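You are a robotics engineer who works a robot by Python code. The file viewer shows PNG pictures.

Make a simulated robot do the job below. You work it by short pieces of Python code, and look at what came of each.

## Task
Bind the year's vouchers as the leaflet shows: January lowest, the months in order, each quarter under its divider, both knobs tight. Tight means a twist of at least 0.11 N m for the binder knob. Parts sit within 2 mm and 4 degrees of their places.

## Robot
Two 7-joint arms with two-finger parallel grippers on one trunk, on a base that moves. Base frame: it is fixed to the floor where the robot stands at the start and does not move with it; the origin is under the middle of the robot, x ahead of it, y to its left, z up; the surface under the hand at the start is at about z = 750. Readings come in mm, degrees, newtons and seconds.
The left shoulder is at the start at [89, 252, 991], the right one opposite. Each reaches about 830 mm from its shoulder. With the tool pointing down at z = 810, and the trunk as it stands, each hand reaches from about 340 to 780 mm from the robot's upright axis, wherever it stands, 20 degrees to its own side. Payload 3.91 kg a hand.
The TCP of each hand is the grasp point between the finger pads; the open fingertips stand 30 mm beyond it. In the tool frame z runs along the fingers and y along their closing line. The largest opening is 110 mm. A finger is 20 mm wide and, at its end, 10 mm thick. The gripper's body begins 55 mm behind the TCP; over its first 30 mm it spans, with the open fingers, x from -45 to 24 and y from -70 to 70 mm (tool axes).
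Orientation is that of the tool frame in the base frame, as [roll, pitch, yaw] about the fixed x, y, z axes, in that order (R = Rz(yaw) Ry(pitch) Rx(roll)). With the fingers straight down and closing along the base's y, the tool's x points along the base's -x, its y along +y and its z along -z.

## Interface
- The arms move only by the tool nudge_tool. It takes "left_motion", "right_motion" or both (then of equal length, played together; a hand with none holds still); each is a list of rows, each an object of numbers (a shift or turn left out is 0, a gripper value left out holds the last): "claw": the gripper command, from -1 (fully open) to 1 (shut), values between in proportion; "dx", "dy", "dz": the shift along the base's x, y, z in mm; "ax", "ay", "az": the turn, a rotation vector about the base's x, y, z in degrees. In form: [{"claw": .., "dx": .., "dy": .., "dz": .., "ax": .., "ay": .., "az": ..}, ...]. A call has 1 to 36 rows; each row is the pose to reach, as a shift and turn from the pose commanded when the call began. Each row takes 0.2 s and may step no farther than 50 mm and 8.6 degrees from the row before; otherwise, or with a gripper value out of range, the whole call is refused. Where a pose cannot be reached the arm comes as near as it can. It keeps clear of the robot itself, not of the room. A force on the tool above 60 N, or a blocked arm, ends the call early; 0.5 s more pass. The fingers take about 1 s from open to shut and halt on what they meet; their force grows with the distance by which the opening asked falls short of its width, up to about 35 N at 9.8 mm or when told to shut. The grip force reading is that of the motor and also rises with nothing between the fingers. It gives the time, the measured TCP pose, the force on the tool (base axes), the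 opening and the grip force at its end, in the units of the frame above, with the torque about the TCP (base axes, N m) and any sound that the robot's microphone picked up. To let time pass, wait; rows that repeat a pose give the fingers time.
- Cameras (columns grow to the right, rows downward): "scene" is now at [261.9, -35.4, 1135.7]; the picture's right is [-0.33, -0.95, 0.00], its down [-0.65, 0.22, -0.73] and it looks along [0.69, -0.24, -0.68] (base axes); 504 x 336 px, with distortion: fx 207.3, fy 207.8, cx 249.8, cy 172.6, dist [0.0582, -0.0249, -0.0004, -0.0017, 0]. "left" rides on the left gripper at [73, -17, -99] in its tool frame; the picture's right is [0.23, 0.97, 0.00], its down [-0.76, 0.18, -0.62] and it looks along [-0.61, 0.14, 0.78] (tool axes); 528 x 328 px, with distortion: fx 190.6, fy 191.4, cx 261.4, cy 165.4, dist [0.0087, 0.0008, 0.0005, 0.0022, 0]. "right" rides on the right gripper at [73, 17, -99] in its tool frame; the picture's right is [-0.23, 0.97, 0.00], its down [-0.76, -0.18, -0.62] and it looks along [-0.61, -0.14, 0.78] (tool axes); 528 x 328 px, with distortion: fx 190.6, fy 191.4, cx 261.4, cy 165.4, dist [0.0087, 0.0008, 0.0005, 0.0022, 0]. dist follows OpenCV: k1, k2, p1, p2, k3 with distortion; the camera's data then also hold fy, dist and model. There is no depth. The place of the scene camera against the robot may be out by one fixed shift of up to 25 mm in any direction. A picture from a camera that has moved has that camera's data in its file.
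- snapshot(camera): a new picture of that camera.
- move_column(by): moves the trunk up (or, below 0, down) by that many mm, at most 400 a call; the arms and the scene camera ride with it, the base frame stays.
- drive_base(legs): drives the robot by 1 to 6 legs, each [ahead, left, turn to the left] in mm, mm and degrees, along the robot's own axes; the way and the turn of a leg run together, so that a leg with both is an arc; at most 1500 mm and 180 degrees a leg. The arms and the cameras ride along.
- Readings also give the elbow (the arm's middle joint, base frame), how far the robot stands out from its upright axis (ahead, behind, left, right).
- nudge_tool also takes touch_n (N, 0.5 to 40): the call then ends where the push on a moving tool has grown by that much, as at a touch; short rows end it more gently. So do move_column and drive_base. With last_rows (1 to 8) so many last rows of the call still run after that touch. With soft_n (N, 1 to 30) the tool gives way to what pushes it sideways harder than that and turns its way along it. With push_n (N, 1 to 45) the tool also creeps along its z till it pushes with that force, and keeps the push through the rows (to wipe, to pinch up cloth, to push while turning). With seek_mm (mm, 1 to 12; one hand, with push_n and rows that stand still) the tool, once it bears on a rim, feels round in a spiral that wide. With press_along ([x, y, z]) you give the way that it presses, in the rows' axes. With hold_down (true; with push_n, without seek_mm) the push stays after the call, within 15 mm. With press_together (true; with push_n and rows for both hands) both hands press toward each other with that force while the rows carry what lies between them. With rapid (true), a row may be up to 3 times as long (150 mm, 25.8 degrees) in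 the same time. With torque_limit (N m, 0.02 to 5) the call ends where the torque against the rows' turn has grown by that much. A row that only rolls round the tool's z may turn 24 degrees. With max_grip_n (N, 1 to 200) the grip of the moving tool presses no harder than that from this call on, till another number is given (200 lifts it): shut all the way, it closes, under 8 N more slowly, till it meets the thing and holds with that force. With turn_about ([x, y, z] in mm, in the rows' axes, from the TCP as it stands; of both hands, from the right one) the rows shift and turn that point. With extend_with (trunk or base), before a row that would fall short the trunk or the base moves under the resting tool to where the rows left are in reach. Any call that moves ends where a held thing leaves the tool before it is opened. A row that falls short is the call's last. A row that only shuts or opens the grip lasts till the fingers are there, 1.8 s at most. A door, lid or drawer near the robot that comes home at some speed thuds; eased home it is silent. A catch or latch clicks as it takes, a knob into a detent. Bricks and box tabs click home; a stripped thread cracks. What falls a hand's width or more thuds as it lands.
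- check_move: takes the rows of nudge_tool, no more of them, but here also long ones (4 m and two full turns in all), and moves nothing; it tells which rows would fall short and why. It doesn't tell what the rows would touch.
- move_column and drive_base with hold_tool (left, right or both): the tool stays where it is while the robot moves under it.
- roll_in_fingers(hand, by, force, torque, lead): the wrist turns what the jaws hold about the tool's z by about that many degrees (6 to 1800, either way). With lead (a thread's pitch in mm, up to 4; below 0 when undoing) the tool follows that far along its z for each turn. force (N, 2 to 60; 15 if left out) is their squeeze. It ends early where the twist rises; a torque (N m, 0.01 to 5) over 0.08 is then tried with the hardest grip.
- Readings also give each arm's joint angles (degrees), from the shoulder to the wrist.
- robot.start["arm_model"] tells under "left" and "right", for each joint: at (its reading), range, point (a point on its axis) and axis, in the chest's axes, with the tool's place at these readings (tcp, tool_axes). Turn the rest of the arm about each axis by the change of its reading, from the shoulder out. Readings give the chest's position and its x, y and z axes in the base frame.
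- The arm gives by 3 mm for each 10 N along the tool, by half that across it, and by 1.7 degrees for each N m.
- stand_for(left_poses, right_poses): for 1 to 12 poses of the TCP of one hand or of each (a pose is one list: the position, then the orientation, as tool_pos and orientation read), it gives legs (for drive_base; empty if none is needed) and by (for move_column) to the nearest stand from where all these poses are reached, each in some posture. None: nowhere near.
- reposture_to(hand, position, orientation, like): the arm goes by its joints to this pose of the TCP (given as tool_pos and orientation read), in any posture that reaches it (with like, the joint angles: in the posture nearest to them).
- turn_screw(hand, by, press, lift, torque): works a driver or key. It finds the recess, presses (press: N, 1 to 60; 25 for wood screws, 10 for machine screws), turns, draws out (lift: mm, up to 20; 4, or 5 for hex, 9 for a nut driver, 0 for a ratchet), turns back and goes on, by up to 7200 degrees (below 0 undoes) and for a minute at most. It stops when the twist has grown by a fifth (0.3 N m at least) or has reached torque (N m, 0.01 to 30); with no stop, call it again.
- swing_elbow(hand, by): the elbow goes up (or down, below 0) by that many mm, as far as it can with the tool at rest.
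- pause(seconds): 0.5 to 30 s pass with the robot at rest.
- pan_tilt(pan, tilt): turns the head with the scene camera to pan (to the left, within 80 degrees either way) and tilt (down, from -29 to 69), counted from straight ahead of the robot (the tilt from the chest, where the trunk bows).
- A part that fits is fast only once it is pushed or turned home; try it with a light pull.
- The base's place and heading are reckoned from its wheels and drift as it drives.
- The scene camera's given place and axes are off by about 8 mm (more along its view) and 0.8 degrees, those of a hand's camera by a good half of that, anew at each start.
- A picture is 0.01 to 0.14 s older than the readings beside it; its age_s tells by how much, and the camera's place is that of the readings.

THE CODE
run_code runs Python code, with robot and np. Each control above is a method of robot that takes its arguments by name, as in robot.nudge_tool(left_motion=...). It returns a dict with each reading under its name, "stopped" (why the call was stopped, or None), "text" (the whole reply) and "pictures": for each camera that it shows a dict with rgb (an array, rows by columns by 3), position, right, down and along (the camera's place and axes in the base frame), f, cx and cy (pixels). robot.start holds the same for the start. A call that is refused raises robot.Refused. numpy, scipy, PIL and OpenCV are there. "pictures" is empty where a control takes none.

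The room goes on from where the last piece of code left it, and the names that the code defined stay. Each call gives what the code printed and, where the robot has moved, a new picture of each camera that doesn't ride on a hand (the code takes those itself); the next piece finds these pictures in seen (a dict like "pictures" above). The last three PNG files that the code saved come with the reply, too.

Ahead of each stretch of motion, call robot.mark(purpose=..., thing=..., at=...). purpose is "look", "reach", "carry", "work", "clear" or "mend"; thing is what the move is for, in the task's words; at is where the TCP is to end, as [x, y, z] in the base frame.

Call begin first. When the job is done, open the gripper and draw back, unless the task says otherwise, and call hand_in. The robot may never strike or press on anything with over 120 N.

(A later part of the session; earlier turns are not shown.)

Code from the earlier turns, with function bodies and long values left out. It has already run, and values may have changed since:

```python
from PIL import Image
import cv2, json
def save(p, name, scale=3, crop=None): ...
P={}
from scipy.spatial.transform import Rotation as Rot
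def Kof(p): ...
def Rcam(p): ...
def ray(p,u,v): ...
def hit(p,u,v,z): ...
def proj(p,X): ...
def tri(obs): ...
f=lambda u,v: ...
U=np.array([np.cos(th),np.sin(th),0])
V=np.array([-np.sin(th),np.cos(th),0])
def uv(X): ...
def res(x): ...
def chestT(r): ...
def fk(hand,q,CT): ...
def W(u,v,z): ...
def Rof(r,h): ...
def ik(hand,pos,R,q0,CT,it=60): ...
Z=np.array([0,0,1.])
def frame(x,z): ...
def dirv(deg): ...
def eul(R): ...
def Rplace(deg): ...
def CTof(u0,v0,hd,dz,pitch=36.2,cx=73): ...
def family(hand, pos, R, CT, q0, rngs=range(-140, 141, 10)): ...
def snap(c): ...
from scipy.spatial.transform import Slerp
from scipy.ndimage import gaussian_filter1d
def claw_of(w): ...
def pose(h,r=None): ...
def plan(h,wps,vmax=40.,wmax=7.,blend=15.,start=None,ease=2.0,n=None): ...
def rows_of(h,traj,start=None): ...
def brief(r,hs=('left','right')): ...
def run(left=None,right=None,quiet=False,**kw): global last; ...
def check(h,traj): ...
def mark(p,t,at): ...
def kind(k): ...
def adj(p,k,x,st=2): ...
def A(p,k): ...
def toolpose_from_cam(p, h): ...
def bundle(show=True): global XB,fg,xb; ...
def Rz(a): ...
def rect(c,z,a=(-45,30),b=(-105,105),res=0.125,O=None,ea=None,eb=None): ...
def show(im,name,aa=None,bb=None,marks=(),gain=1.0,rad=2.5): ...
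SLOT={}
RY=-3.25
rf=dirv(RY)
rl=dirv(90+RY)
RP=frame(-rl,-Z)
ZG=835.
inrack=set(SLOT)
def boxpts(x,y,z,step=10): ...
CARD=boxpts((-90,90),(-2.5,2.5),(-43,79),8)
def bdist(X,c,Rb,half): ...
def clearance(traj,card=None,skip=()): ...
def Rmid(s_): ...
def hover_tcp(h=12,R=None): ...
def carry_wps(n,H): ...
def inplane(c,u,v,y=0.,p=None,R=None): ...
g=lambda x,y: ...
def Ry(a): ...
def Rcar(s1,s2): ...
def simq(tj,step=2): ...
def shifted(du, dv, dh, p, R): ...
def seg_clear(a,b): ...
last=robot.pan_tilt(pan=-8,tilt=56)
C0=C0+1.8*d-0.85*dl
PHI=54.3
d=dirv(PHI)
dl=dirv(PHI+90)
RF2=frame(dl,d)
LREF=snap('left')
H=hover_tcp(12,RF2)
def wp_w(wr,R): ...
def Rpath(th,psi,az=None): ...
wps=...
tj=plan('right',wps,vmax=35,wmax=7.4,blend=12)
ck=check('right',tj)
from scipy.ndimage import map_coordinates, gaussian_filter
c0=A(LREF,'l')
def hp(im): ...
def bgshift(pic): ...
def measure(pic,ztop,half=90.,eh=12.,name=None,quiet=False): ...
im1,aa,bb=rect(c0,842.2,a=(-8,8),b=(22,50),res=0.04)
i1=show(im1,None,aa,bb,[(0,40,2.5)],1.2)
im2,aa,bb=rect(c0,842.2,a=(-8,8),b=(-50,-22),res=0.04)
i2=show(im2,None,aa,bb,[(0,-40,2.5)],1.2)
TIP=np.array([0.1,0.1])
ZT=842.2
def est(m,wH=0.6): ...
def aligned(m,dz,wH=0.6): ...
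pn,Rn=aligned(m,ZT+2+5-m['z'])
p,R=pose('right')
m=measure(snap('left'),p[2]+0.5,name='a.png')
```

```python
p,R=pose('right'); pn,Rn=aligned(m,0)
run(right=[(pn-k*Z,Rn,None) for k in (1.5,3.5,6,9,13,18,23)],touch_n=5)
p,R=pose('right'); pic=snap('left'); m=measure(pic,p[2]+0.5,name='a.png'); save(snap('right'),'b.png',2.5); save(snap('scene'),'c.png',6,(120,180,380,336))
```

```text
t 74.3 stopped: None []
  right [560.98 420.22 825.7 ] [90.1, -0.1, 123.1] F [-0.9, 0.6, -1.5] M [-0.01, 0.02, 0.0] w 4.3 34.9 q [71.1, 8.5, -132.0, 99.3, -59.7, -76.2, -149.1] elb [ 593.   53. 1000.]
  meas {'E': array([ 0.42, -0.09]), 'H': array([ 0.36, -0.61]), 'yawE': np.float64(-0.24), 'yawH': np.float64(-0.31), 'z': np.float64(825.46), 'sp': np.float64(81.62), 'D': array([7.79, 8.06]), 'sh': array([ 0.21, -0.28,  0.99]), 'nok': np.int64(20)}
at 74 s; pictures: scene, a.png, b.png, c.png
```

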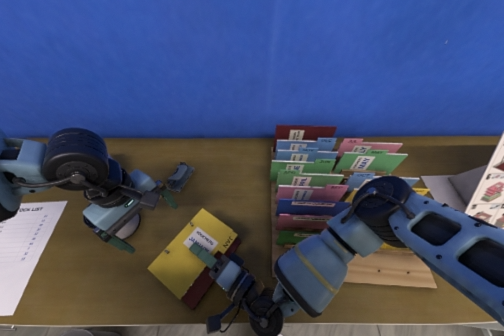

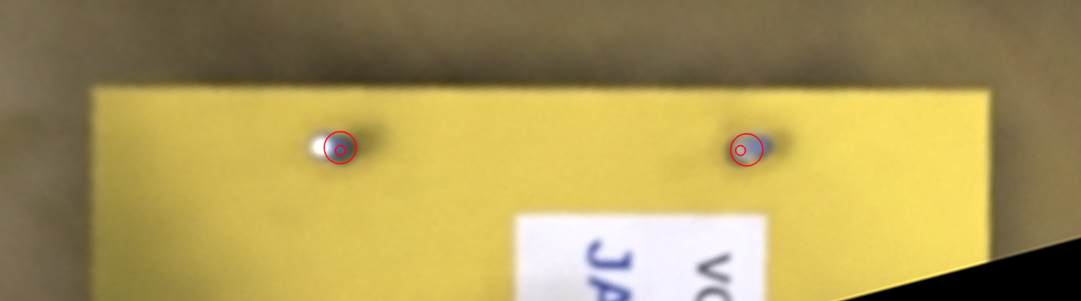

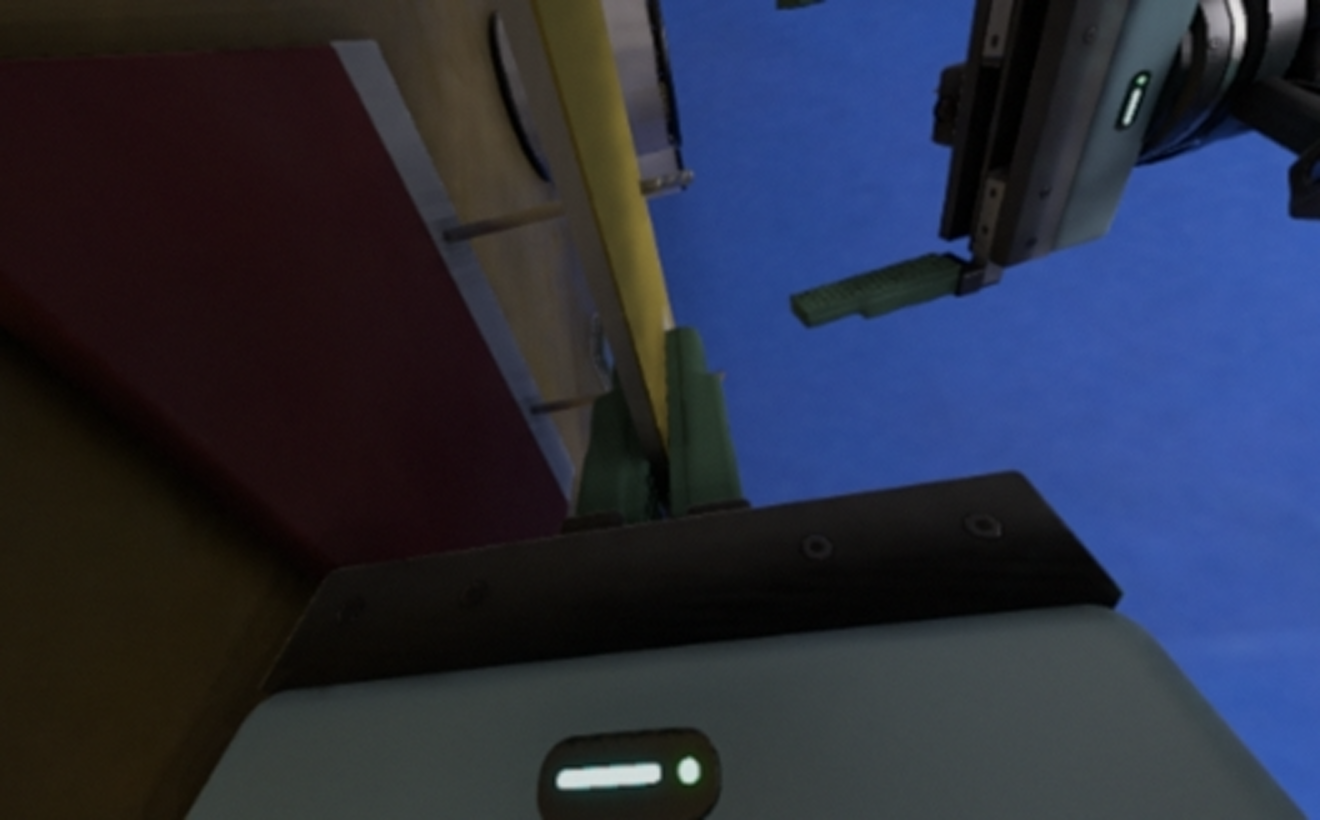

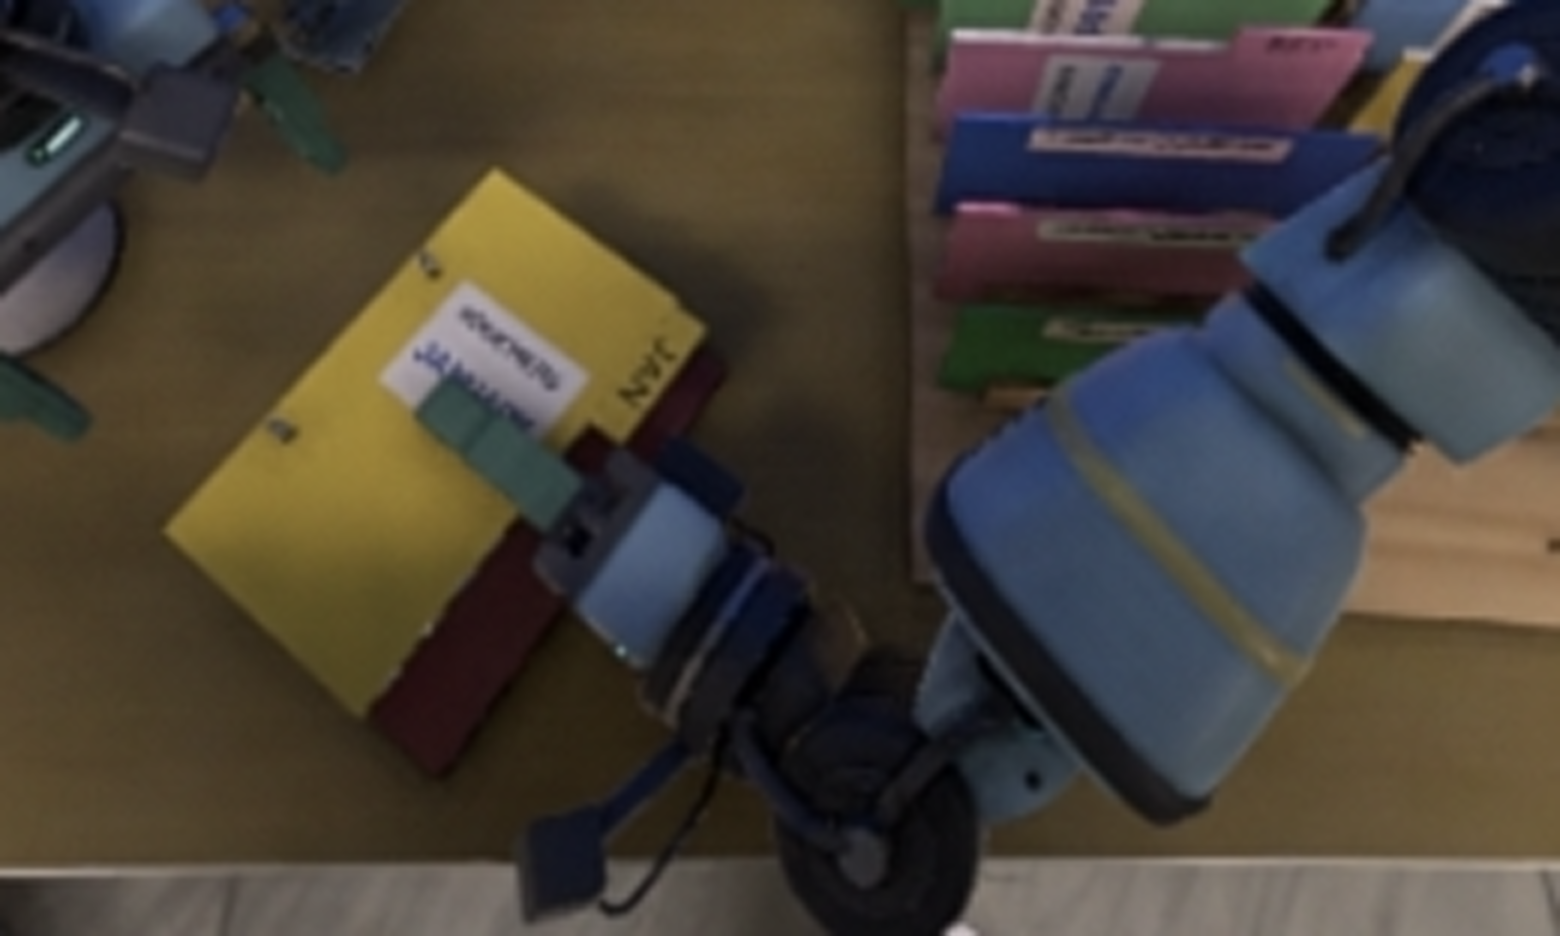

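```python
p,R=pose('right')
mark('clear','January vouchers',p-80*d)
tj=[(p,R,claw_of(w)) for w in (26,50,74,96)]+plan('right',[(p-80*d,R,claw_of(96))],vmax=22,start=(p,R,claw_of(96)))
ck=check('right',tj); print(ck)
if ck.startswith('every'):
    run(right=tj); print(last['text'][-400:])
    pic=snap('left'); m=measure(pic,759,name='a.png'); save(snap('right'),'b.png',2.5); save(snap('scene'),'c.png',6,(120,180,380,336))
```

```text
every row is in reach
t 77.7 stopped: None []
  right [514.76 355.82 825.3 ] [90.2, 0.0, 123.1] F [-0.6, 0.3, 0.1] M [0.01, -0.01, -0.01] w 95.8 0.1 q [64.2, 19.6, -131.6, 108.9, -70.5, -76.9, -155.2] elb [566. -14. 978.]
76.9, -155.2]
right_elbow: [524.5, -213.4, 977.9]
right joints allow a turn about the tool's z of: [330.0, -20.0]
trunk travel left (down, up): [-468.0, 47.0]
robot x, y, heading: [347.1, 184.1, -12.9]
stands out: [452.0, 280.0, 551.0, 415.0]
chest position: [366.0, 175.5, 1218.6]
chest axes: [[0.9289, -0.2133, -0.3027], [0.2238, 0.9746, 0.0], [0.295, -0.0677, 0.9531]]
head pan, tilt: [-7.9, 56.0]
  meas {'E': array([2.59, 0.22]), 'H': array([2.58, 0.01]), 'yawE': np.float64(-0.63), 'yawH': np.float64(-0.8), 'z': np.float64(768.98), 'sp': np.float64(79.75), 'D': array([9.07, 8.98]), 'sh': array([-0.06,  0.04,  1.  ]), 'nok': np.int64(15)}
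at 78 s; pictures: scene, a.png, b.png, c.png
```

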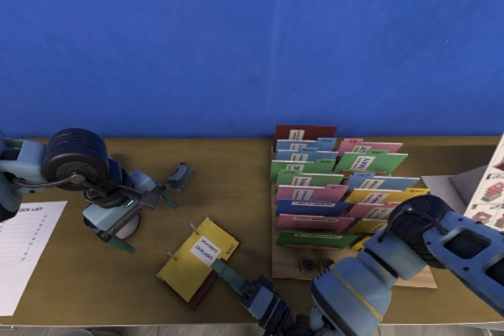

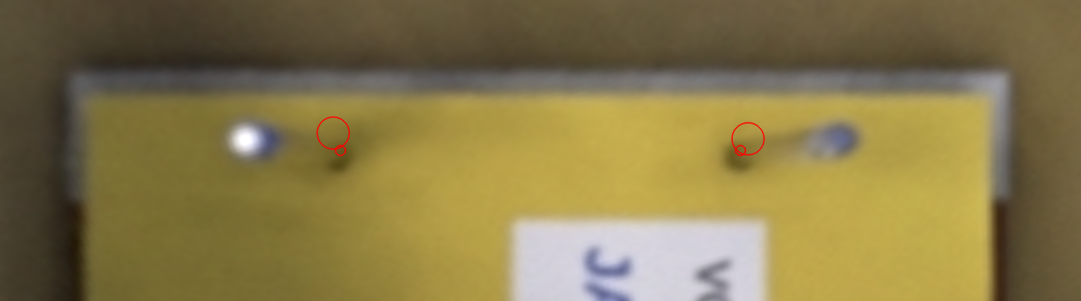

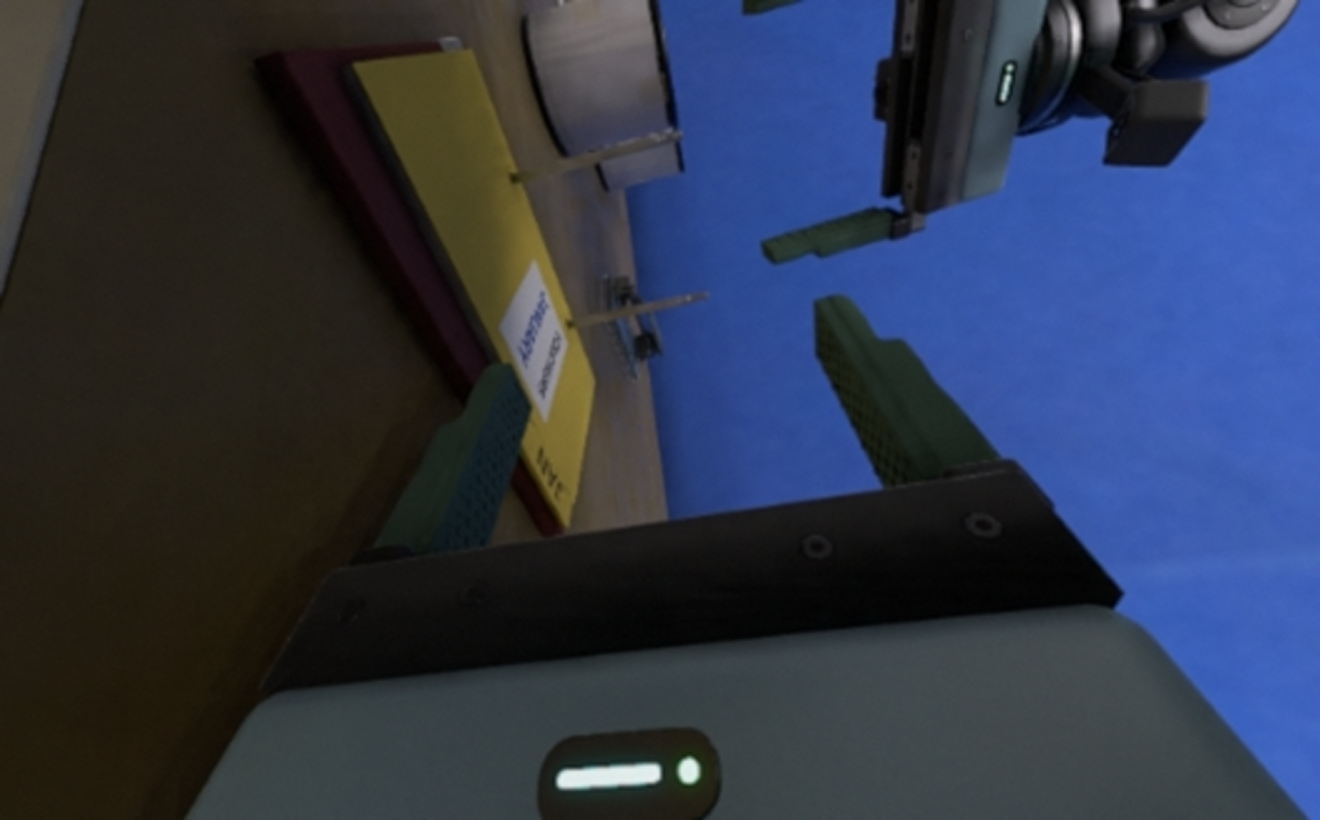

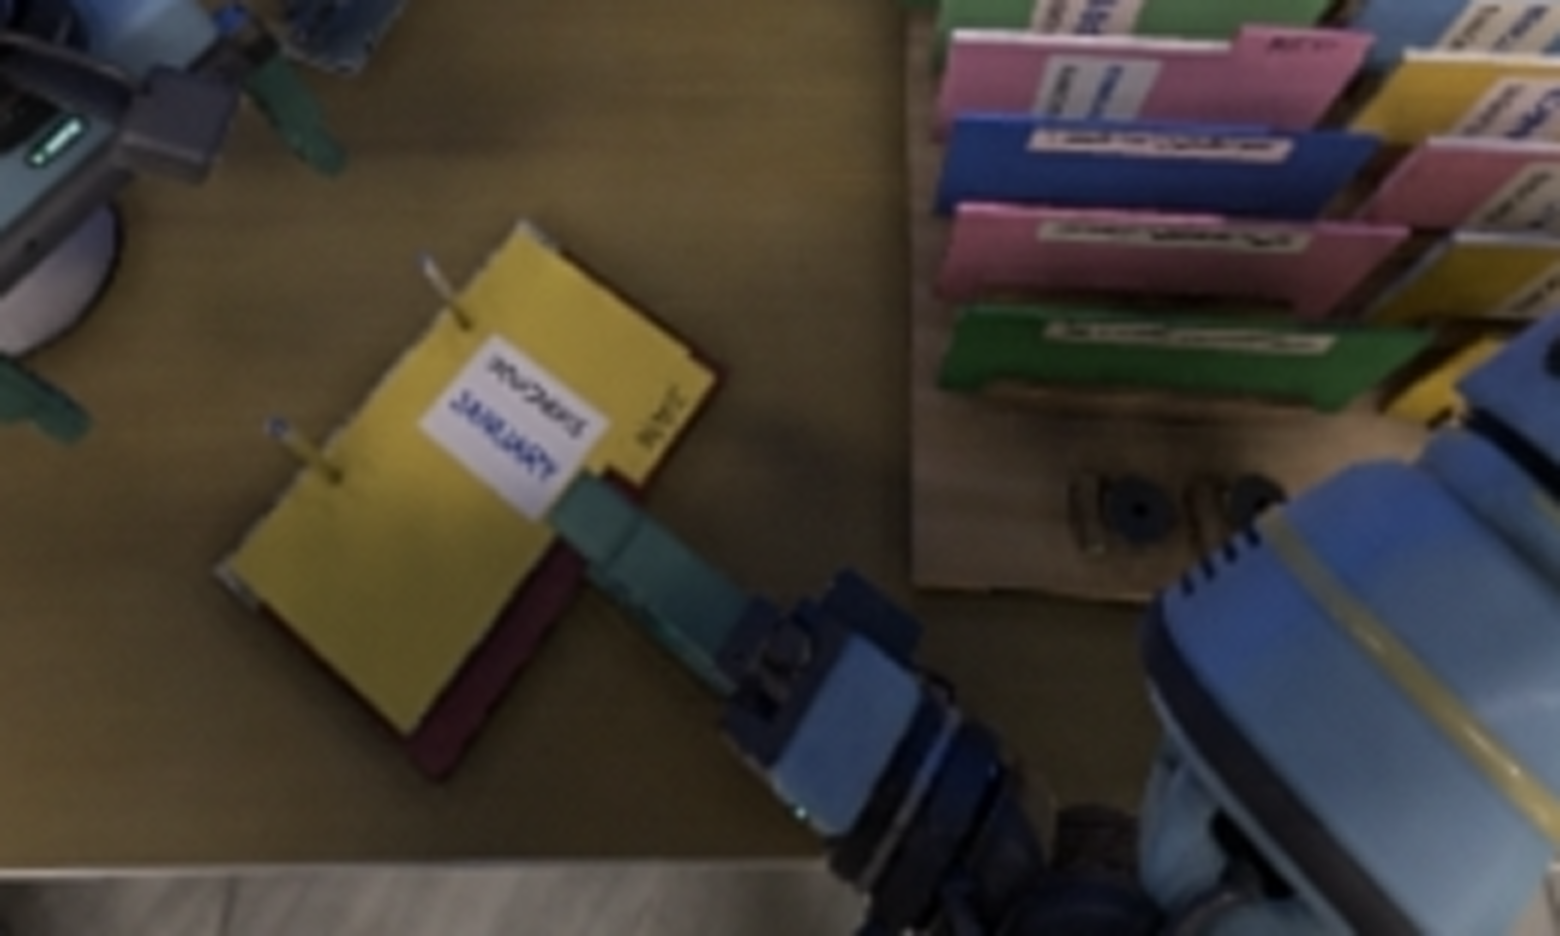

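```python
def refcam(pic):
    c=dict(c0); c['rgb']=pic['rgb']; sh=bgshift(pic)[0]
    if sh[2]>0.8: c['cx']=c0['cx']+sh[0]; c['cy']=c0['cy']+sh[1]
    return c
def tipview(pic):
    c=refcam(pic); o=[]; out=[]
    for sg in (1,-1):
        im,aa,bb=rect(c,ZT,a=(-6,6),b=(sg*40-9,sg*40+9),res=0.06); o.append(show(im,None,aa,bb,[(TIP[0],TIP[1]+sg*40,2.5)],1.2))
        if sg==1:
            g=im.min(2); w=np.maximum(g-0.75*g.max(),0); out=[(w.sum(1)@aa)/w.sum(),(w.sum(0)@bb)/w.sum()-40,g.max()]
    return np.hstack(o),np.array(out)
i0,g0=tipview(LREF); i1,g1=tipview(pic); print(g0,g1); Image.fromarray(np.vstack([i0,i1])).save('a.png')
RA=frame(rl,-Z); CT=chestT(last)
def swivel_sol(pos,R,q0,ez):
    F=family('right',pos,R,CT,q0); return min(F,key=lambda a:abs(a[0][2]-ez))
p,R=pose('right'); qn=np.array(last['right_joint angles'])
qa,_,_=ik('right',p+45*Z+10*U,R,qn,CT)
for n in ('FEB','Q2','JUL','COVER'):
    qb=swivel_sol(SLOT[n]+935*Z,RA,[100,50,-100,100,-95,80,-40],-100)[0]; print(n,qa.round(),qb.round())
    for s_ in np.linspace(0,1,7):
        pp,RR,pts,_=fk('right',qa+(qb-qa)*s_,CT); z_=uv(RR[:,2]); print('  ',uv(pp).round(),uv(pts[5]).round(),uv(pts[3]).round(),'az',np.degrees(np.arctan2(z_[1],z_[0])).round(),'el',np.degrees(np.arcsin(z_[2])).round())
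```

```text
[  0.24   0.27 225.23] [ -0.32   0.21 203.73]
FEB [  69.   22. -130.  118.  -67.  -76. -160.] [ 101.   87. -102.  131. -102.   77.  -34.]
   [525. 356. 870.] [413. 203. 871.] [579. -24. 998.] az 54.0 el -0.0
   [547. 346. 880.] [479. 169. 891.] [ 587.  -80. 1036.] az 69.0 el -3.0
   [564. 314. 884.] [537. 131. 923.] [ 581. -133. 1077.] az 82.0 el -12.0
   [582. 257. 881.] [583.  87. 965.] [ 559. -181. 1118.] az 90.0 el -26.0
   [605. 173. 881.] [ 614.   40. 1016.] [ 525. -221. 1154.] az 94.0 el -45.0
   [625.  65. 895.] [ 629.   -9. 1070.] [ 478. -253. 1183.] az 93.0 el -67.0
   [626. -56. 935.] [ 626.  -56. 1125.] [ 422. -275. 1202.] az -15.0 el nan
Q2 [  69.   22. -130.  118.  -67.  -76. -160.] [ 100.   51. -101.  136. -106.   82.    8.]
   [525. 356. 870.] [413. 203. 871.] [579. -24. 998.] az 54.0 el -0.0
   [507. 384. 902.] [460. 200. 901.] [ 595.  -47. 1027.] az 75.0 el 0.0
   [484. 383. 919.] [502. 195. 938.] [ 605.  -70. 1057.] az 95.0 el -6.0
   [474. 354. 918.] [538. 186. 980.] [ 610.  -94. 1088.] az 111.0 el -19.0
   [490. 301. 906.] [ 567.  175. 1026.] [ 609. -116. 1118.] az 121.0 el -39.0
   [536. 229. 905.] [ 587.  161. 1075.] [ 604. -139. 1148.] az 127.0 el -63.0
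   [597. 144. 935.] [ 597.  144. 1125.] [ 593. -161. 1175.] az 0.0 el nan
JUL [  69.   22. -130.  118.  -67.  -76. -160.] [102.  52. -97.  69. -89.  78. -63.]
   [525. 356. 870.] [413. 203. 871.] [579. -24. 998.] az 54.0 el -0.0
   [583. 370. 846.] [508. 196. 862.] [ 596.  -48. 1029.] az 67.0 el -5.0
   [656. 349. 819.] [608. 174. 876.] [ 607.  -72. 1061.] az 74.0 el -17.0
   [741. 287. 804.] [703. 136. 913.] [ 611.  -96. 1094.] az 76.0 el -35.0
   [821. 186. 817.] [784.  81. 970.] [ 610. -120. 1127.] az 71.0 el -54.0
   [872.  59. 862.] [ 844.   11. 1044.] [ 603. -144. 1158.] az 60.0 el -73.0
   [876. -71. 935.] [ 876.  -70. 1125.] [ 590. -166. 1187.] az -4.0 el nan
COVER [  69.   22. -130.  118.  -67.  -76. -160.] [ 105.   23. -103.   48.  -82.   77.  -54.]
   [525. 356. 870.] [413. 203. 871.] [579. -24. 998.] az 54.0 el -0.0
   [576. 396. 838.] [507. 219. 855.] [ 602.  -20. 1025.] az 69.0 el -5.0
   [649. 402. 805.] [610. 226. 864.] [ 621.  -17. 1054.] az 78.0 el -18.0
   [741. 372. 789.] [712. 220. 900.] [ 636.  -15. 1086.] az 79.0 el -36.0
   [833. 307. 804.] [804. 202. 960.] [ 649.  -13. 1119.] az 74.0 el -55.0
   [902. 219. 855.] [ 879.  170. 1037.] [ 657.  -11. 1153.] az 64.0 el -73.0
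   [931. 125. 935.] [ 931.  125. 1125.] [ 662.  -11. 1189.] az 0.0 el nan
at 78 s; pictures: a.png
```

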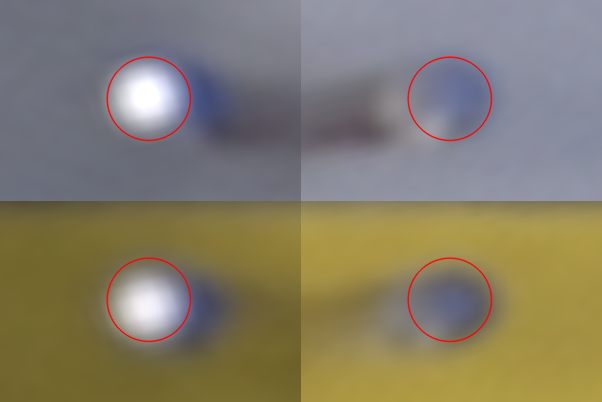

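```python
SLOT['JUN']=SLOT['JUN']+12*rl; SLOT['APR']=SLOT['APR']+12*rl   # rough, measured again before their picks
def sim(tj,q=None,verbose=0):
    q=np.array(last['right_joint angles'] if q is None else q,float); CT=chestT(last); mx=0; emax=0; fc=1e9; Rr=np.array([rf,rl,Z]).T; j6=[]
    prev=None
    for i,(p,R,c) in enumerate(tj):
        q0=q.copy()
        if prev is not None:
            q,e,pts=ik('right',(p+prev[0])/2,Slerp([0,1],Rot.from_matrix([prev[1],R]))(0.5).as_matrix(),q,CT)
        q,e,pts=ik('right',p,R,q,CT); prev=(p,R); mx=max(mx,np.abs(q-q0).max()); emax=max(emax,e)
        X=pts[5]+(pts[3]-pts[5])*np.linspace(0.25,1,12)[:,None]
        for n in inrack: fc=min(fc,bdist(X,SLOT[n]+Z*(756+861)/2,Rr,np.array([3,91,52+(0 if n[0]=='Q' else 20)])))
        if verbose and (i%verbose==0 or i==len(tj)-1): print('   ',i,uv(p).round(),q.round(),uv(pts[3]).round(),round(e,1))
    return q,round(mx),round(emax,1),round(fc)
p,R=pose('right')
def ret_wps(n,psi0,az=78,zend=925):
    s0=SLOT[n]; u3=np.interp(s0@U,[585,930],[600,740]); c=claw_of(24)
    ps=lambda t:psi0+(90+RY-psi0)*t
    return [(p+70*Z+22*U,Rpath(88,ps(0.08),60),claw_of(60)),(W(u3,290,965),Rpath(62,ps(0.42),az),c),(s0+972*Z+45*rl-0.12*(s0@U-600)*U,Rpath(18,ps(0.88),az),c),(s0+zend*Z,RA,c)]
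for az in (65,78,90,100):
    tj=plan('right',ret_wps('FEB',PHI+90,az),vmax=44,wmax=7.6,blend=25)
    print(az,len(tj),clearance(tj)[:3],sim(tj,verbose=3 if az==90 else 0),check('right',tj)[:150])
```

```text
65 19 [('FEB', (16.1, 18)), ('table', (16.2, 0)), ('AUG', (30.4, 18))] (array([ 133.2 ,   67.98, -147.  ,  139.02,   59.32,  -71.41, -172.  ]), 27, np.float64(85.0), 102) right hand would fall short: row 10, 11, 12, 13, 14, 15, 16, 17, 18, 19 (row 10: joint 4 at its end (1 is at the shoulder); short by 31.0 mm and 5.0 d
78 21 [('FEB', (16.1, 20)), ('table', (16.2, 0)), ('AUG', (30.4, 20))] (array([ 133.2 ,   67.98, -147.  ,  139.02,   59.32,  -71.41, -172.  ]), 39, np.float64(90.2), 102) right hand would fall short: row 13, 14, 15, 16, 17, 18, 19, 20, 21 (row 13: joint 3, 7 at its end (1 is at the shoulder); short by 36.0 mm and 6.0 de
    0 [515. 356. 827.] [  64.   20. -131.  109.  -70.  -77. -155.] [564. -14. 979.] 0.0
    3 [543. 350. 900.] [  78.   28. -129.  125.  -60.  -65. -147.] [ 605.  -52. 1045.] 0.0
    6 [575. 324. 929.] [  94.   38. -129.  133.  -42.  -43. -133.] [ 620. -102. 1127.] 0.0
    9 [607. 297. 957.] [ 108.   46. -128.  131.  -28.  -13. -118.] [ 611. -139. 1197.] 0.0
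    12 [619. 195. 967.] [ 132.   54. -147.  136.   41.   -7. -172.] [ 566. -185. 1274.] 11.7
    15 [623.  64. 970.] [ 138.   67. -147.  144.   53.  -43. -172.] [ 511. -232. 1266.] 76.4
    18 [626. -34. 949.] [ 138.   69. -147.  143.   61.  -67. -172.] [ 502. -238. 1259.] 88.5
    21 [626. -56. 925.] [ 133.   68. -147.  139.   59.  -71. -172.] [ 510. -235. 1250.] 76.4
90 22 [('FEB', (16.1, 21)), ('table', (16.2, 0)), ('AUG', (30.4, 21))] (array([ 133.2 ,   67.98, -147.  ,  139.02,   59.32,  -71.41, -172.  ]), 60, np.float64(95.3), 102) right hand would fall short: row 13, 14, 15, 16, 17, 18, 19, 20, 21, 22 (row 13: joint 3 at its end (1 is at the shoulder); short by 26.0 mm and 4.0 d
100 24 [('FEB', (16.1, 23)), ('table', (16.2, 0)), ('AUG', (30.4, 23))] (array([ 142.66,   84.21, -147.  ,  130.14, -102.06,   71.06,  -32.72]), 23, np.float64(0.1), 102) every row is in reach
at 78 s; pictures: scene
```

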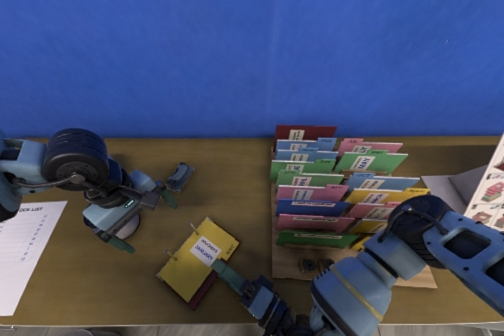

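```python
PSI0=RY-90
def mid_u(n): return float(np.interp(SLOT[n]@U,[585,700,930],[665,690,770]))
def carry_wps(n,H,dzc=0):
    s0=SLOT[n]; um=mid_u(n); left=s0@V>50; e=PHI+90
    return [(s0+(966+dzc)*Z,RP,None),
            (W(um,235 if left else 190,992+dzc),Rpath(14,-25,50),None),
            (W(0.45*um+340,335,962+dzc),Rpath(42,45,60),None),
            (W(597,366,918),Rpath(69,102,60),None),
            (H+15*Z-22*d,Rpath(88,e-3),None),(H,RF2,None,0.5)]
def ret_wps(n,p,zend=922):
    s0=SLOT[n]; um=mid_u(n); left=s0@V>50; c=claw_of(24); e=PHI+90
    return [(np.r_[p[:2],885]+22*U,Rpath(84,e-14,58),claw_of(70)),
            (W(597,335,930),Rpath(62,90,60),c),
            (W(0.45*um+340,290,950),Rpath(38,35,60),c),
            (W(um,200 if left else 130,955),Rpath(12,-35,50),c),
            (s0+(zend+18)*Z,RP,c),(s0+zend*Z,RP,c)]
p,R=pose('right'); H=hover_tcp(12,RF2); keep=set(inrack); last_keep=last
for n in ['FEB','MAR','Q1','APR','MAY','JUN','Q2','JUL','AUG','SEP','Q3','OCT','NOV','DEC','Q4','COVER']:
    tj=plan('right',ret_wps(n,p,945 if n=='COVER' else 922),vmax=55,wmax=11.5,blend=28)
    cl1=clearance(tj)[:2]; q1,mx,em,fc=sim(tj)
    st=(SLOT[n]+890*Z,RP,1.0); inrack.discard(n)
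    last=dict(last_keep); last['right_tool_pos']=st[0]; last['right_orientation']=eul(RP)
    tj2=plan('right',carry_wps(n,H),vmax=55,wmax=11.5,blend=28,start=st); cl2=clearance(tj2[2:],CARD) if False else clearance(tj2,CARD); last=last_keep
    q2,mx2,em2,fc2=sim(tj2,q1)
    print(n,len(tj),cl1,q1.round(),mx,em,fc,'|',len(tj2),cl2[:5],q2.round(),em2,fc2)
inrack=keep
tj=plan('right',ret_wps('FEB',p),vmax=55,wmax=11.5,blend=28); print(check('right',tj)); sim(tj,verbose=3)
```

```text
FEB 26 [('FEB', (13.1, 25)), ('table', (16.1, 0))] [ 88.  87. -91. 130.  76. -76. -34.] 12 0.0 102 | 28 [('Lbody', (9.0, 18)), ('posts', (12.2, 27)), ('Q3', (12.9, 2)), ('AUG', (13.4, 4)), ('Lcam', (16.8, 19))] [  74.   10. -131.  106.  -57.  -76. -153.] 0.1 103
MAR 26 [('MAR', (13.1, 25)), ('table', (16.1, 0))] [ 92.  76. -90. 113.  81. -77. -41.] 12 0.1 102 | 28 [('Lbody', (7.8, 18)), ('SEP', (8.7, 2)), ('posts', (12.2, 27)), ('OCT', (17.3, 4)), ('Lcam', (17.6, 19))] [  74.   10. -131.  106.  -57.  -76. -153.] 0.1 103
Q1 26 [('table', (16.1, 0)), ('Q1', (31.0, 25))] [ 86.  92. -92. 138.  73. -74. -31.] 12 0.0 102 | 28 [('Lbody', (9.1, 18)), ('posts', (12.2, 27)), ('Q2', (12.9, 2)), ('Lcam', (16.6, 19)), ('AUG', (18.6, 5))] [  74.   10. -130.  106.  -57.  -76. -153.] 0.1 103
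APR 26 [('APR', (13.1, 25)), ('table', (16.1, 0))] [ 92.  43. -87. 101.  78. -85. -21.] 12 0.1 104 | 28 [('Lbody', (7.5, 18)), ('posts', (12.2, 27)), ('SEP', (17.7, 4)), ('Lcam', (18.6, 19)), ('Lfing', (21.1, 18))] [  74.   10. -130.  106.  -57.  -76. -154.] 0.1 102
MAY 26 [('MAY', (13.1, 25)), ('table', (16.1, 0))] [ 97.  59. -92.  82.  86. -78. -56.] 12 0.0 104 | 28 [('Lbody', (8.4, 18)), ('NOV', (9.2, 2)), ('posts', (12.2, 27)), ('JUN', (12.9, 3)), ('Lcam', (18.6, 19))] [  74.   10. -130.  106.  -57.  -76. -153.] 0.1 103
JUN 26 [('JUN', (13.1, 25)), ('table', (16.1, 0))] [ 94.  39. -88.  90.  80. -84. -28.] 12 0.1 104 | 28 [('Lbody', (8.3, 18)), ('posts', (12.2, 27)), ('Lcam', (18.6, 19)), ('Lfing', (20.0, 18)), ('NOV', (22.4, 0))] [  74.   10. -130.  106.  -57.  -76. -154.] 0.1 102
Q2 26 [('table', (16.1, 0)), ('Q2', (31.0, 25))] [ 83.  51. -85. 135.  69. -91.   4.] 12 0.1 104 | 28 [('Lbody', (9.1, 18)), ('posts', (12.2, 27)), ('Lcam', (16.6, 19)), ('Lfing', (23.9, 18)), ('Q3', (25.9, 0))] [  74.   10. -130.  106.  -57.  -76. -153.] 0.1 131
JUL 26 [('JUL', (13.1, 25)), ('table', (16.1, 0))] [ 98.  52. -92.  68.  88. -79. -63.] 12 0.0 134 | 28 [('Lbody', (8.2, 18)), ('DEC', (9.5, 2)), ('posts', (12.2, 27)), ('NOV', (12.7, 3)), ('Lfing', (18.1, 18))] [  74.   10. -130.  106.  -57.  -76. -153.] 0.1 131
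AUG 26 [('AUG', (13.1, 25)), ('table', (16.1, 0))] [ 90.  82. -90. 122.  78. -77. -37.] 12 0.1 134 | 28 [('Lbody', (8.4, 18)), ('posts', (12.2, 27)), ('Q4', (12.9, 2)), ('Lcam', (17.2, 19)), ('Lfing', (22.7, 18))] [  74.   10. -131.  106.  -57.  -76. -153.] 0.1 131
SEP 26 [('SEP', (13.1, 25)), ('table', (16.1, 0))] [ 90.  47. -86. 111.  76. -86. -15.] 12 0.1 134 | 28 [('Lbody', (7.6, 18)), ('posts', (12.2, 27)), ('Lcam', (17.9, 19)), ('Lfing', (22.0, 18)), ('Q4', (25.9, 0))] [  74.   10. -130.  106.  -57.  -76. -154.] 0.1 131
Q3 26 [('table', (16.1, 0)), ('Q3', (31.0, 25))] [ 86.  51. -85. 128.  72. -89.  -2.] 12 0.1 134 | 28 [('Lbody', (8.8, 18)), ('posts', (12.2, 27)), ('Lcam', (16.9, 19)), ('Lfing', (23.1, 18)), ('Q4', (25.9, 0))] [  74.   10. -130.  106.  -57.  -76. -153.] 0.1 160
OCT 26 [('OCT', (13.1, 25)), ('table', (16.1, 0))] [ 94.  71. -91. 104.  82. -78. -46.] 12 0.1 166 | 28 [('Lbody', (7.5, 18)), ('posts', (12.2, 27)), ('Lcam', (18.5, 19)), ('Lfing', (21.5, 18)), ('Q4', (40.1, 5))] [  74.   10. -130.  106.  -57.  -76. -153.] 0.1 160
NOV 26 [('NOV', (13.1, 25)), ('table', (16.1, 0))] [ 96.  37. -89.  79.  82. -83. -36.] 12 0.1 166 | 28 [('Lbody', (8.4, 18)), ('posts', (12.2, 27)), ('Lcam', (18.7, 19)), ('Lfing', (18.9, 18)), ('DEC', (22.4, 0))] [  73.   10. -130.  106.  -57.  -76. -154.] 0.1 159
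DEC 26 [('DEC', (13.1, 25)), ('table', (16.1, 0))] [ 97.  31. -89.  65.  84. -82. -44.] 12 0.0 166 | 28 [('Lbody', (8.3, 18)), ('posts', (12.2, 27)), ('Lfing', (17.9, 18)), ('Lcam', (18.9, 19)), ('COVER', (20.2, 0))] [  73.   10. -130.  106.  -58.  -76. -154.] 0.1 159
Q4 26 [('table', (16.1, 0)), ('Q4', (31.0, 25))] [ 88.  49. -85. 120.  74. -87.  -9.] 12 0.1 166 | 28 [('Lbody', (8.2, 18)), ('posts', (12.2, 27)), ('Lcam', (17.3, 19)), ('Lfing', (22.5, 18)), ('COVER', (157.3, 9))] [  74.   10. -130.  106.  -57.  -76. -153.] 0.1 341
COVER 26 [('wall', (10.1, 25)), ('table', (16.1, 0))] [100.  24. -90.  49.  87. -83. -54.] 13 0.0 271 | 28 [('Lbody', (8.8, 19)), ('wall', (10.1, 0)), ('posts', (12.2, 27)), ('Lfing', (17.2, 18)), ('Lcam', (19.1, 19))] [  74.   10. -130.  106.  -57.  -76. -154.] 0.1 1000000000
right hand would fall short: row 20, 21, 22, 23, 24, 25, 26 (row 20: joint 4 at its end (1 is at the shoulder); short by 31.0 mm and 300.0 degrees; another posture of the arm reaches the last pose; with extend_with the robot looks for a place from which the rows are in reach)
    0 [515. 356. 827.] [  64.   20. -131.  109.  -70.  -77. -155.] [564. -14. 978.] 0.0
    3 [548. 352. 893.] [  75.   28. -125.  127.  -51.  -66. -142.] [ 596.  -53. 1032.] 0.0
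    6 [592. 336. 926.] [  84.   35. -115.  135.  -17.  -56. -128.] [ 613.  -87. 1088.] 0.0
    9 [621. 312. 940.] [  89.   39. -105.  137.   14.  -58. -114.] [ 617. -103. 1117.] 0.0
    12 [645. 277. 950.] [  93.   43.  -98.  134.   42.  -60. -100.] [ 612. -123. 1140.] 0.0
    15 [660. 203. 953.] [ 93.  51. -92. 135.  56. -70. -80.] [ 587. -162. 1152.] 0.0
    18 [671. 125. 954.] [ 93.  60. -89. 131.  71. -76. -64.] [ 555. -199. 1166.] 0.0
    21 [645.  19. 946.] [ 91.  77. -89. 133.  75. -78. -44.] [ 478. -254. 1183.] 0.0
    24 [626. -56. 924.] [ 88.  87. -91. 130.  76. -76. -34.] [ 424. -275. 1196.] 0.0
    25 [626. -56. 922.] [ 88.  87. -91. 130.  76. -76. -34.] [ 424. -275. 1196.] 0.0
at 78 s; pictures: scene
```

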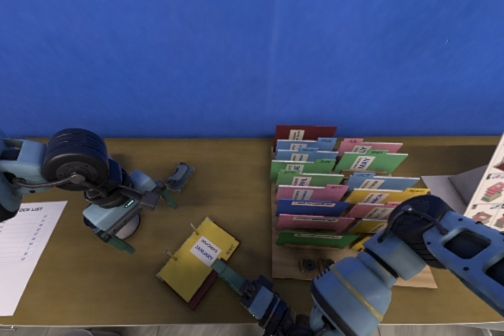

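```python
def rows_of(h,traj,start=None):
    p0,R0=pose(h) if start is None else start; rows=[]; prev=np.zeros(3)
    for p_,R_,c in traj:
        dd=p_-p0; a=Rot.from_matrix(R_@R0.T).as_rotvec(degrees=True); n_=np.linalg.norm(a)
        if n_>60:
            b_=a*(1-360/n_)
            if np.linalg.norm(b_-prev)<np.linalg.norm(a-prev): a=b_
        prev=a
        row=dict(dx=float(dd[0]),dy=float(dd[1]),dz=float(dd[2]),ax=float(a[0]),ay=float(a[1]),az=float(a[2]))
        if c is not None: row['claw']=float(c)
        rows.append(row)
    return rows
def carry_wps(n,H,dzc=0):
    s0=SLOT[n]; um=mid_u(n); left=s0@V>50; e=PHI+90
    return [(s0+(992+dzc)*Z,RP,None),
            (W(um,215 if left else 170,1000+dzc),Rpath(14,-25,50),None),
            (W(0.35*um+400,305,972+dzc),Rpath(42,45,60),None),
            (W(580,340,918),Rpath(69,102,60),None),
            (H+14*Z-26*d,Rpath(88,e-3),None),(H,RF2,None,0.5)]
p,R=pose('right'); keep=set(inrack); last_keep=last
for n in ['FEB','MAR','Q1','APR','MAY','JUN','Q2','JUL','AUG','SEP','Q3','OCT','NOV','DEC','Q4','COVER']:
    tj=plan('right',ret_wps(n,p,945 if n=='COVER' else 925),vmax=55,wmax=11.5,blend=28); q1,mx,em,fc=sim(tj)
    st=(SLOT[n]+885*Z,RP,1.0); inrack.discard(n)
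    last=dict(last_keep); last['right_tool_pos']=st[0]; last['right_orientation']=eul(RP)
    tj2=plan('right',carry_wps(n,H),vmax=55,wmax=11.5,blend=24,start=st); cl2=clearance(tj2,CARD); last=last_keep
    q2,mx2,em2,fc2=sim(tj2,q1)
    both=tj[1::2]+[tj[-1],(SLOT[n]+835*Z,RP,1.)]+tj2[1::2]+[tj2[-1]]
    print(n,len(tj2),cl2[:4],em2,fc2,check('right',both)[:140])
inrack=keep
```

```text
FEB 28 [('posts', (12.2, 27)), ('Q3', (16.7, 2)), ('AUG', (20.2, 0)), ('Q2', (20.9, 20))] 0.0 101 every row is in reach
MAR 28 [('posts', (12.2, 27)), ('SEP', (16.4, 2)), ('AUG', (20.2, 0)), ('OCT', (20.2, 0))] 0.0 101 every row is in reach
Q1 28 [('posts', (12.2, 27)), ('Q2', (16.7, 2)), ('Lcam', (29.2, 19)), ('Lbody', (30.6, 18))] 0.0 101 every row is in reach
APR 28 [('posts', (12.2, 27)), ('SEP', (20.2, 0)), ('JUN', (20.2, 0)), ('Q2', (20.8, 20))] 0.0 101 every row is in reach
MAY 28 [('posts', (12.2, 27)), ('NOV', (16.4, 2)), ('JUL', (20.2, 0)), ('Q2', (20.6, 20))] 0.0 101 every row is in reach
JUN 28 [('posts', (12.2, 27)), ('NOV', (20.2, 0)), ('Q2', (20.7, 20)), ('Lbody', (27.6, 18))] 0.0 101 every row is in reach
Q2 28 [('posts', (12.2, 27)), ('Q3', (25.8, 0)), ('Lcam', (29.3, 19)), ('Lbody', (30.5, 18))] 0.1 129 every row is in reach
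JUL 28 [('posts', (12.2, 27)), ('DEC', (16.4, 2)), ('Lbody', (26.8, 18)), ('Lcam', (30.1, 19))] 0.0 130 every row is in reach
AUG 28 [('posts', (12.2, 27)), ('Q4', (16.7, 2)), ('Lcam', (29.5, 19)), ('Lbody', (29.7, 18))] 0.0 129 every row is in reach
SEP 28 [('posts', (12.2, 27)), ('Q4', (25.8, 0)), ('Lbody', (29.0, 18)), ('Lcam', (29.5, 19))] 0.1 129 every row is in reach
Q3 28 [('posts', (12.2, 27)), ('Q4', (25.8, 0)), ('Lcam', (29.5, 19)), ('Lbody', (30.0, 18))] 0.1 157 every row is in reach
OCT 28 [('posts', (12.2, 27)), ('Lbody', (28.5, 18)), ('Lcam', (29.6, 19)), ('Lfing', (32.4, 27))] 0.0 158 every row is in reach
NOV 28 [('posts', (12.2, 27)), ('DEC', (20.2, 0)), ('Lbody', (27.1, 18)), ('Lcam', (30.0, 19))] 0.0 157 every row is in reach
DEC 28 [('posts', (12.2, 27)), ('COVER', (19.0, 0)), ('Lbody', (26.7, 18)), ('Lcam', (30.2, 19))] 0.0 158 every row is in reach
Q4 28 [('posts', (12.2, 27)), ('Lbody', (29.5, 18)), ('Lcam', (29.5, 19)), ('Lfing', (32.4, 27))] 0.1 339 every row is in reach
COVER 28 [('wall', (10.1, 1)), ('posts', (12.2, 27)), ('Lbody', (26.6, 18)), ('Lcam', (30.3, 19))] 0.0 1000000000 every row is in reach
at 78 s; pictures: scene
```

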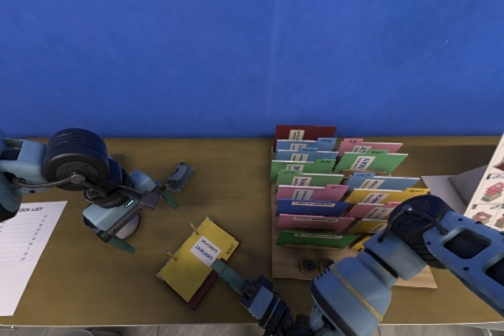

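```python
NAME=dict(JAN='January vouchers',FEB='February vouchers',MAR='March vouchers',APR='April vouchers',MAY='May vouchers',JUN='June vouchers',JUL='July vouchers',AUG='August vouchers',SEP='September vouchers',OCT='October vouchers',NOV='November vouchers',DEC='December vouchers',Q1='first quarter divider',Q2='second quarter divider',Q3='third quarter divider',Q4='fourth quarter divider',COVER='cover')
def go_pre(n,zend=925):
    p,R=pose('right'); tj=plan('right',ret_wps(n,p,zend),vmax=55,wmax=11.5,blend=28)
    ck=check('right',tj); cl_=clearance(tj)
    assert ck.startswith('every') and cl_[0][1][0]>9,(ck,cl_)
    mark('reach',NAME[n],SLOT[n]+ZG*Z); run(right=tj,rapid=True); assert last['stopped'] is None
def look_slot(n,name=None,ztop=860.7):
    pic=snap('right'); c=A(pic,'r'); im,aa,bb=rect(c,ztop,a=(-50,50),b=(-108,60),res=0.2,O=SLOT[n],ea=rf,eb=rl)
    if name: show(im,name,aa,bb,[(0,b_) for b_ in (-90,-45,0,45)],1.3)
    return pic,im,aa,bb
go_pre('FEB'); pic,im,aa,bb=look_slot('FEB','a.png'); save(pic,'b.png',2)
```

```text
t 83.3 stopped: None []
  right [625.47 -56.56 925.5 ] [179.7, -0.1, -113.9] F [-0.6, 0.4, -0.6] M [0.01, 0.03, 0.02] w 24.0 0.0 q [86.5, 86.9, -88.1, 130.3, 76.6, -76.4, -34.2] elb [ 424. -276. 1193.]
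at 83 s; pictures: scene, a.png, b.png
```

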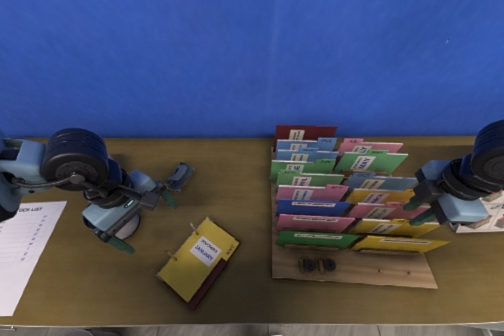

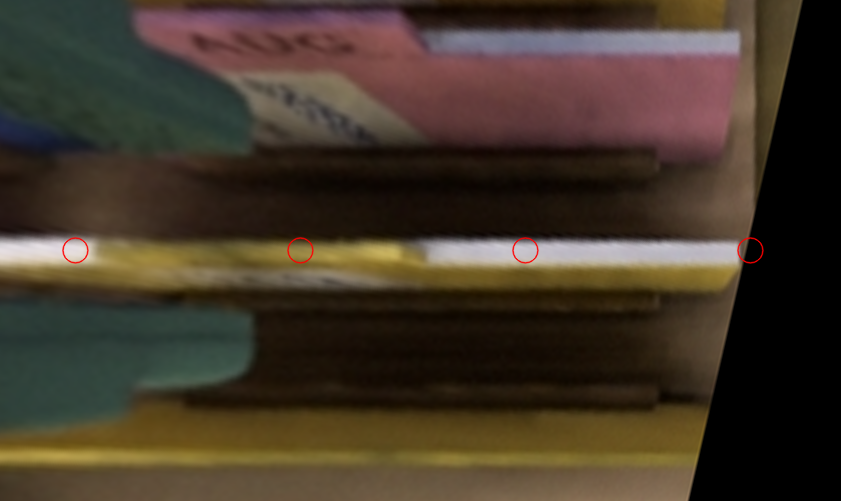

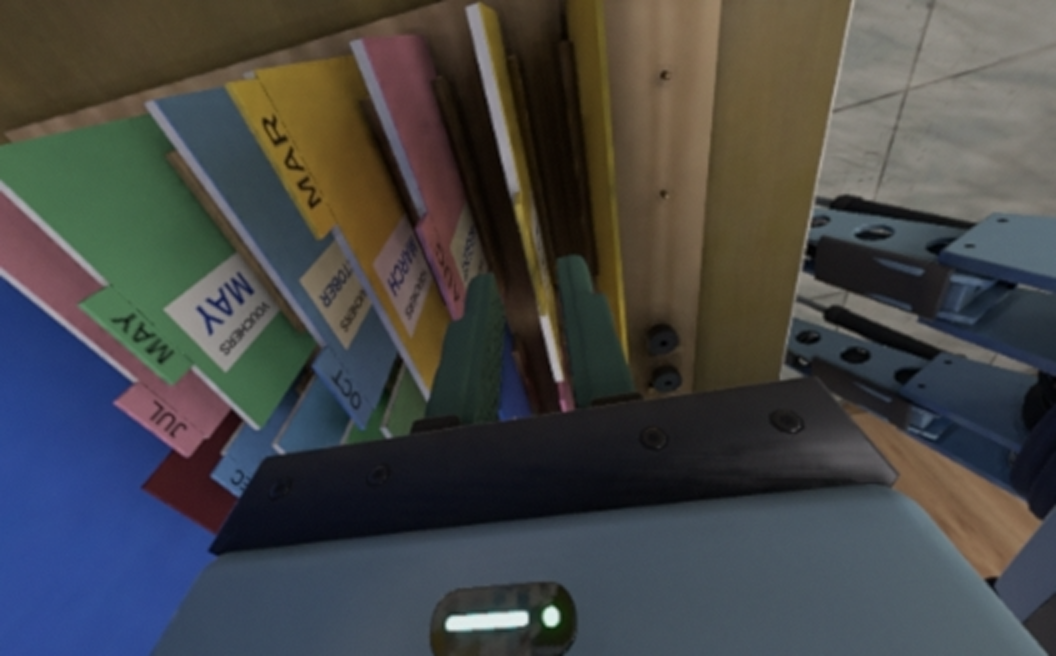

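```python
def grip(n,da=0.,db=0.,zg=None,w=22):
    G=SLOT[n]+da*rf+db*rl+(zg or ZG)*Z
    mark('reach',NAME[n],G)
    tj=plan('right',[(G+55*Z,RP,claw_of(w)),(G,RP,claw_of(w))],vmax=30,blend=8); run(right=tj,quiet=True); assert last['stopped'] is None,last['stopped']
    p,R=pose('right'); run(right=[(p,R,1.0)])
def inhand(a,b,name='c.png'):
    im=np.hstack([a['rgb'][:215,170:330],b['rgb'][:215,170:330]]); Image.fromarray(cv2.resize(im,None,fx=3,fy=3,interpolation=cv2.INTER_CUBIC)).save(name)
grip('FEB',-0.3,1.5); r0=snap('right')
mark('carry',NAME['FEB'],H)
p,R=pose('right'); run(right=[(p+k*Z,R,None) for k in (3,10,20,30,40,50)],touch_n=8)
r1=snap('right'); inhand(r0,r1)
```

```text
t 85.6 stopped: None []
  right [623.85 -55.68 835.6 ] [-179.8, -0.1, -113.8] F [0.2, -0.4, 0.2] M [-0.04, 0.01, 0.0] w 4.6 35.2 q [76.6, 80.7, -93.4, 122.9, 65.3, -64.8, -31.1] elb [ 448. -266. 1171.]
t 88.0 stopped: None []
  right [624.05 -55.92 885.6 ] [-179.8, -0.1, -113.8] F [0.0, -0.2, -0.4] M [0.0, 0.0, 0.0] w 4.6 35.0 q [80.2, 84.5, -89.0, 127.8, 70.8, -71.1, -32.7] elb [ 433. -272. 1185.]
at 88 s; pictures: scene, c.png
```

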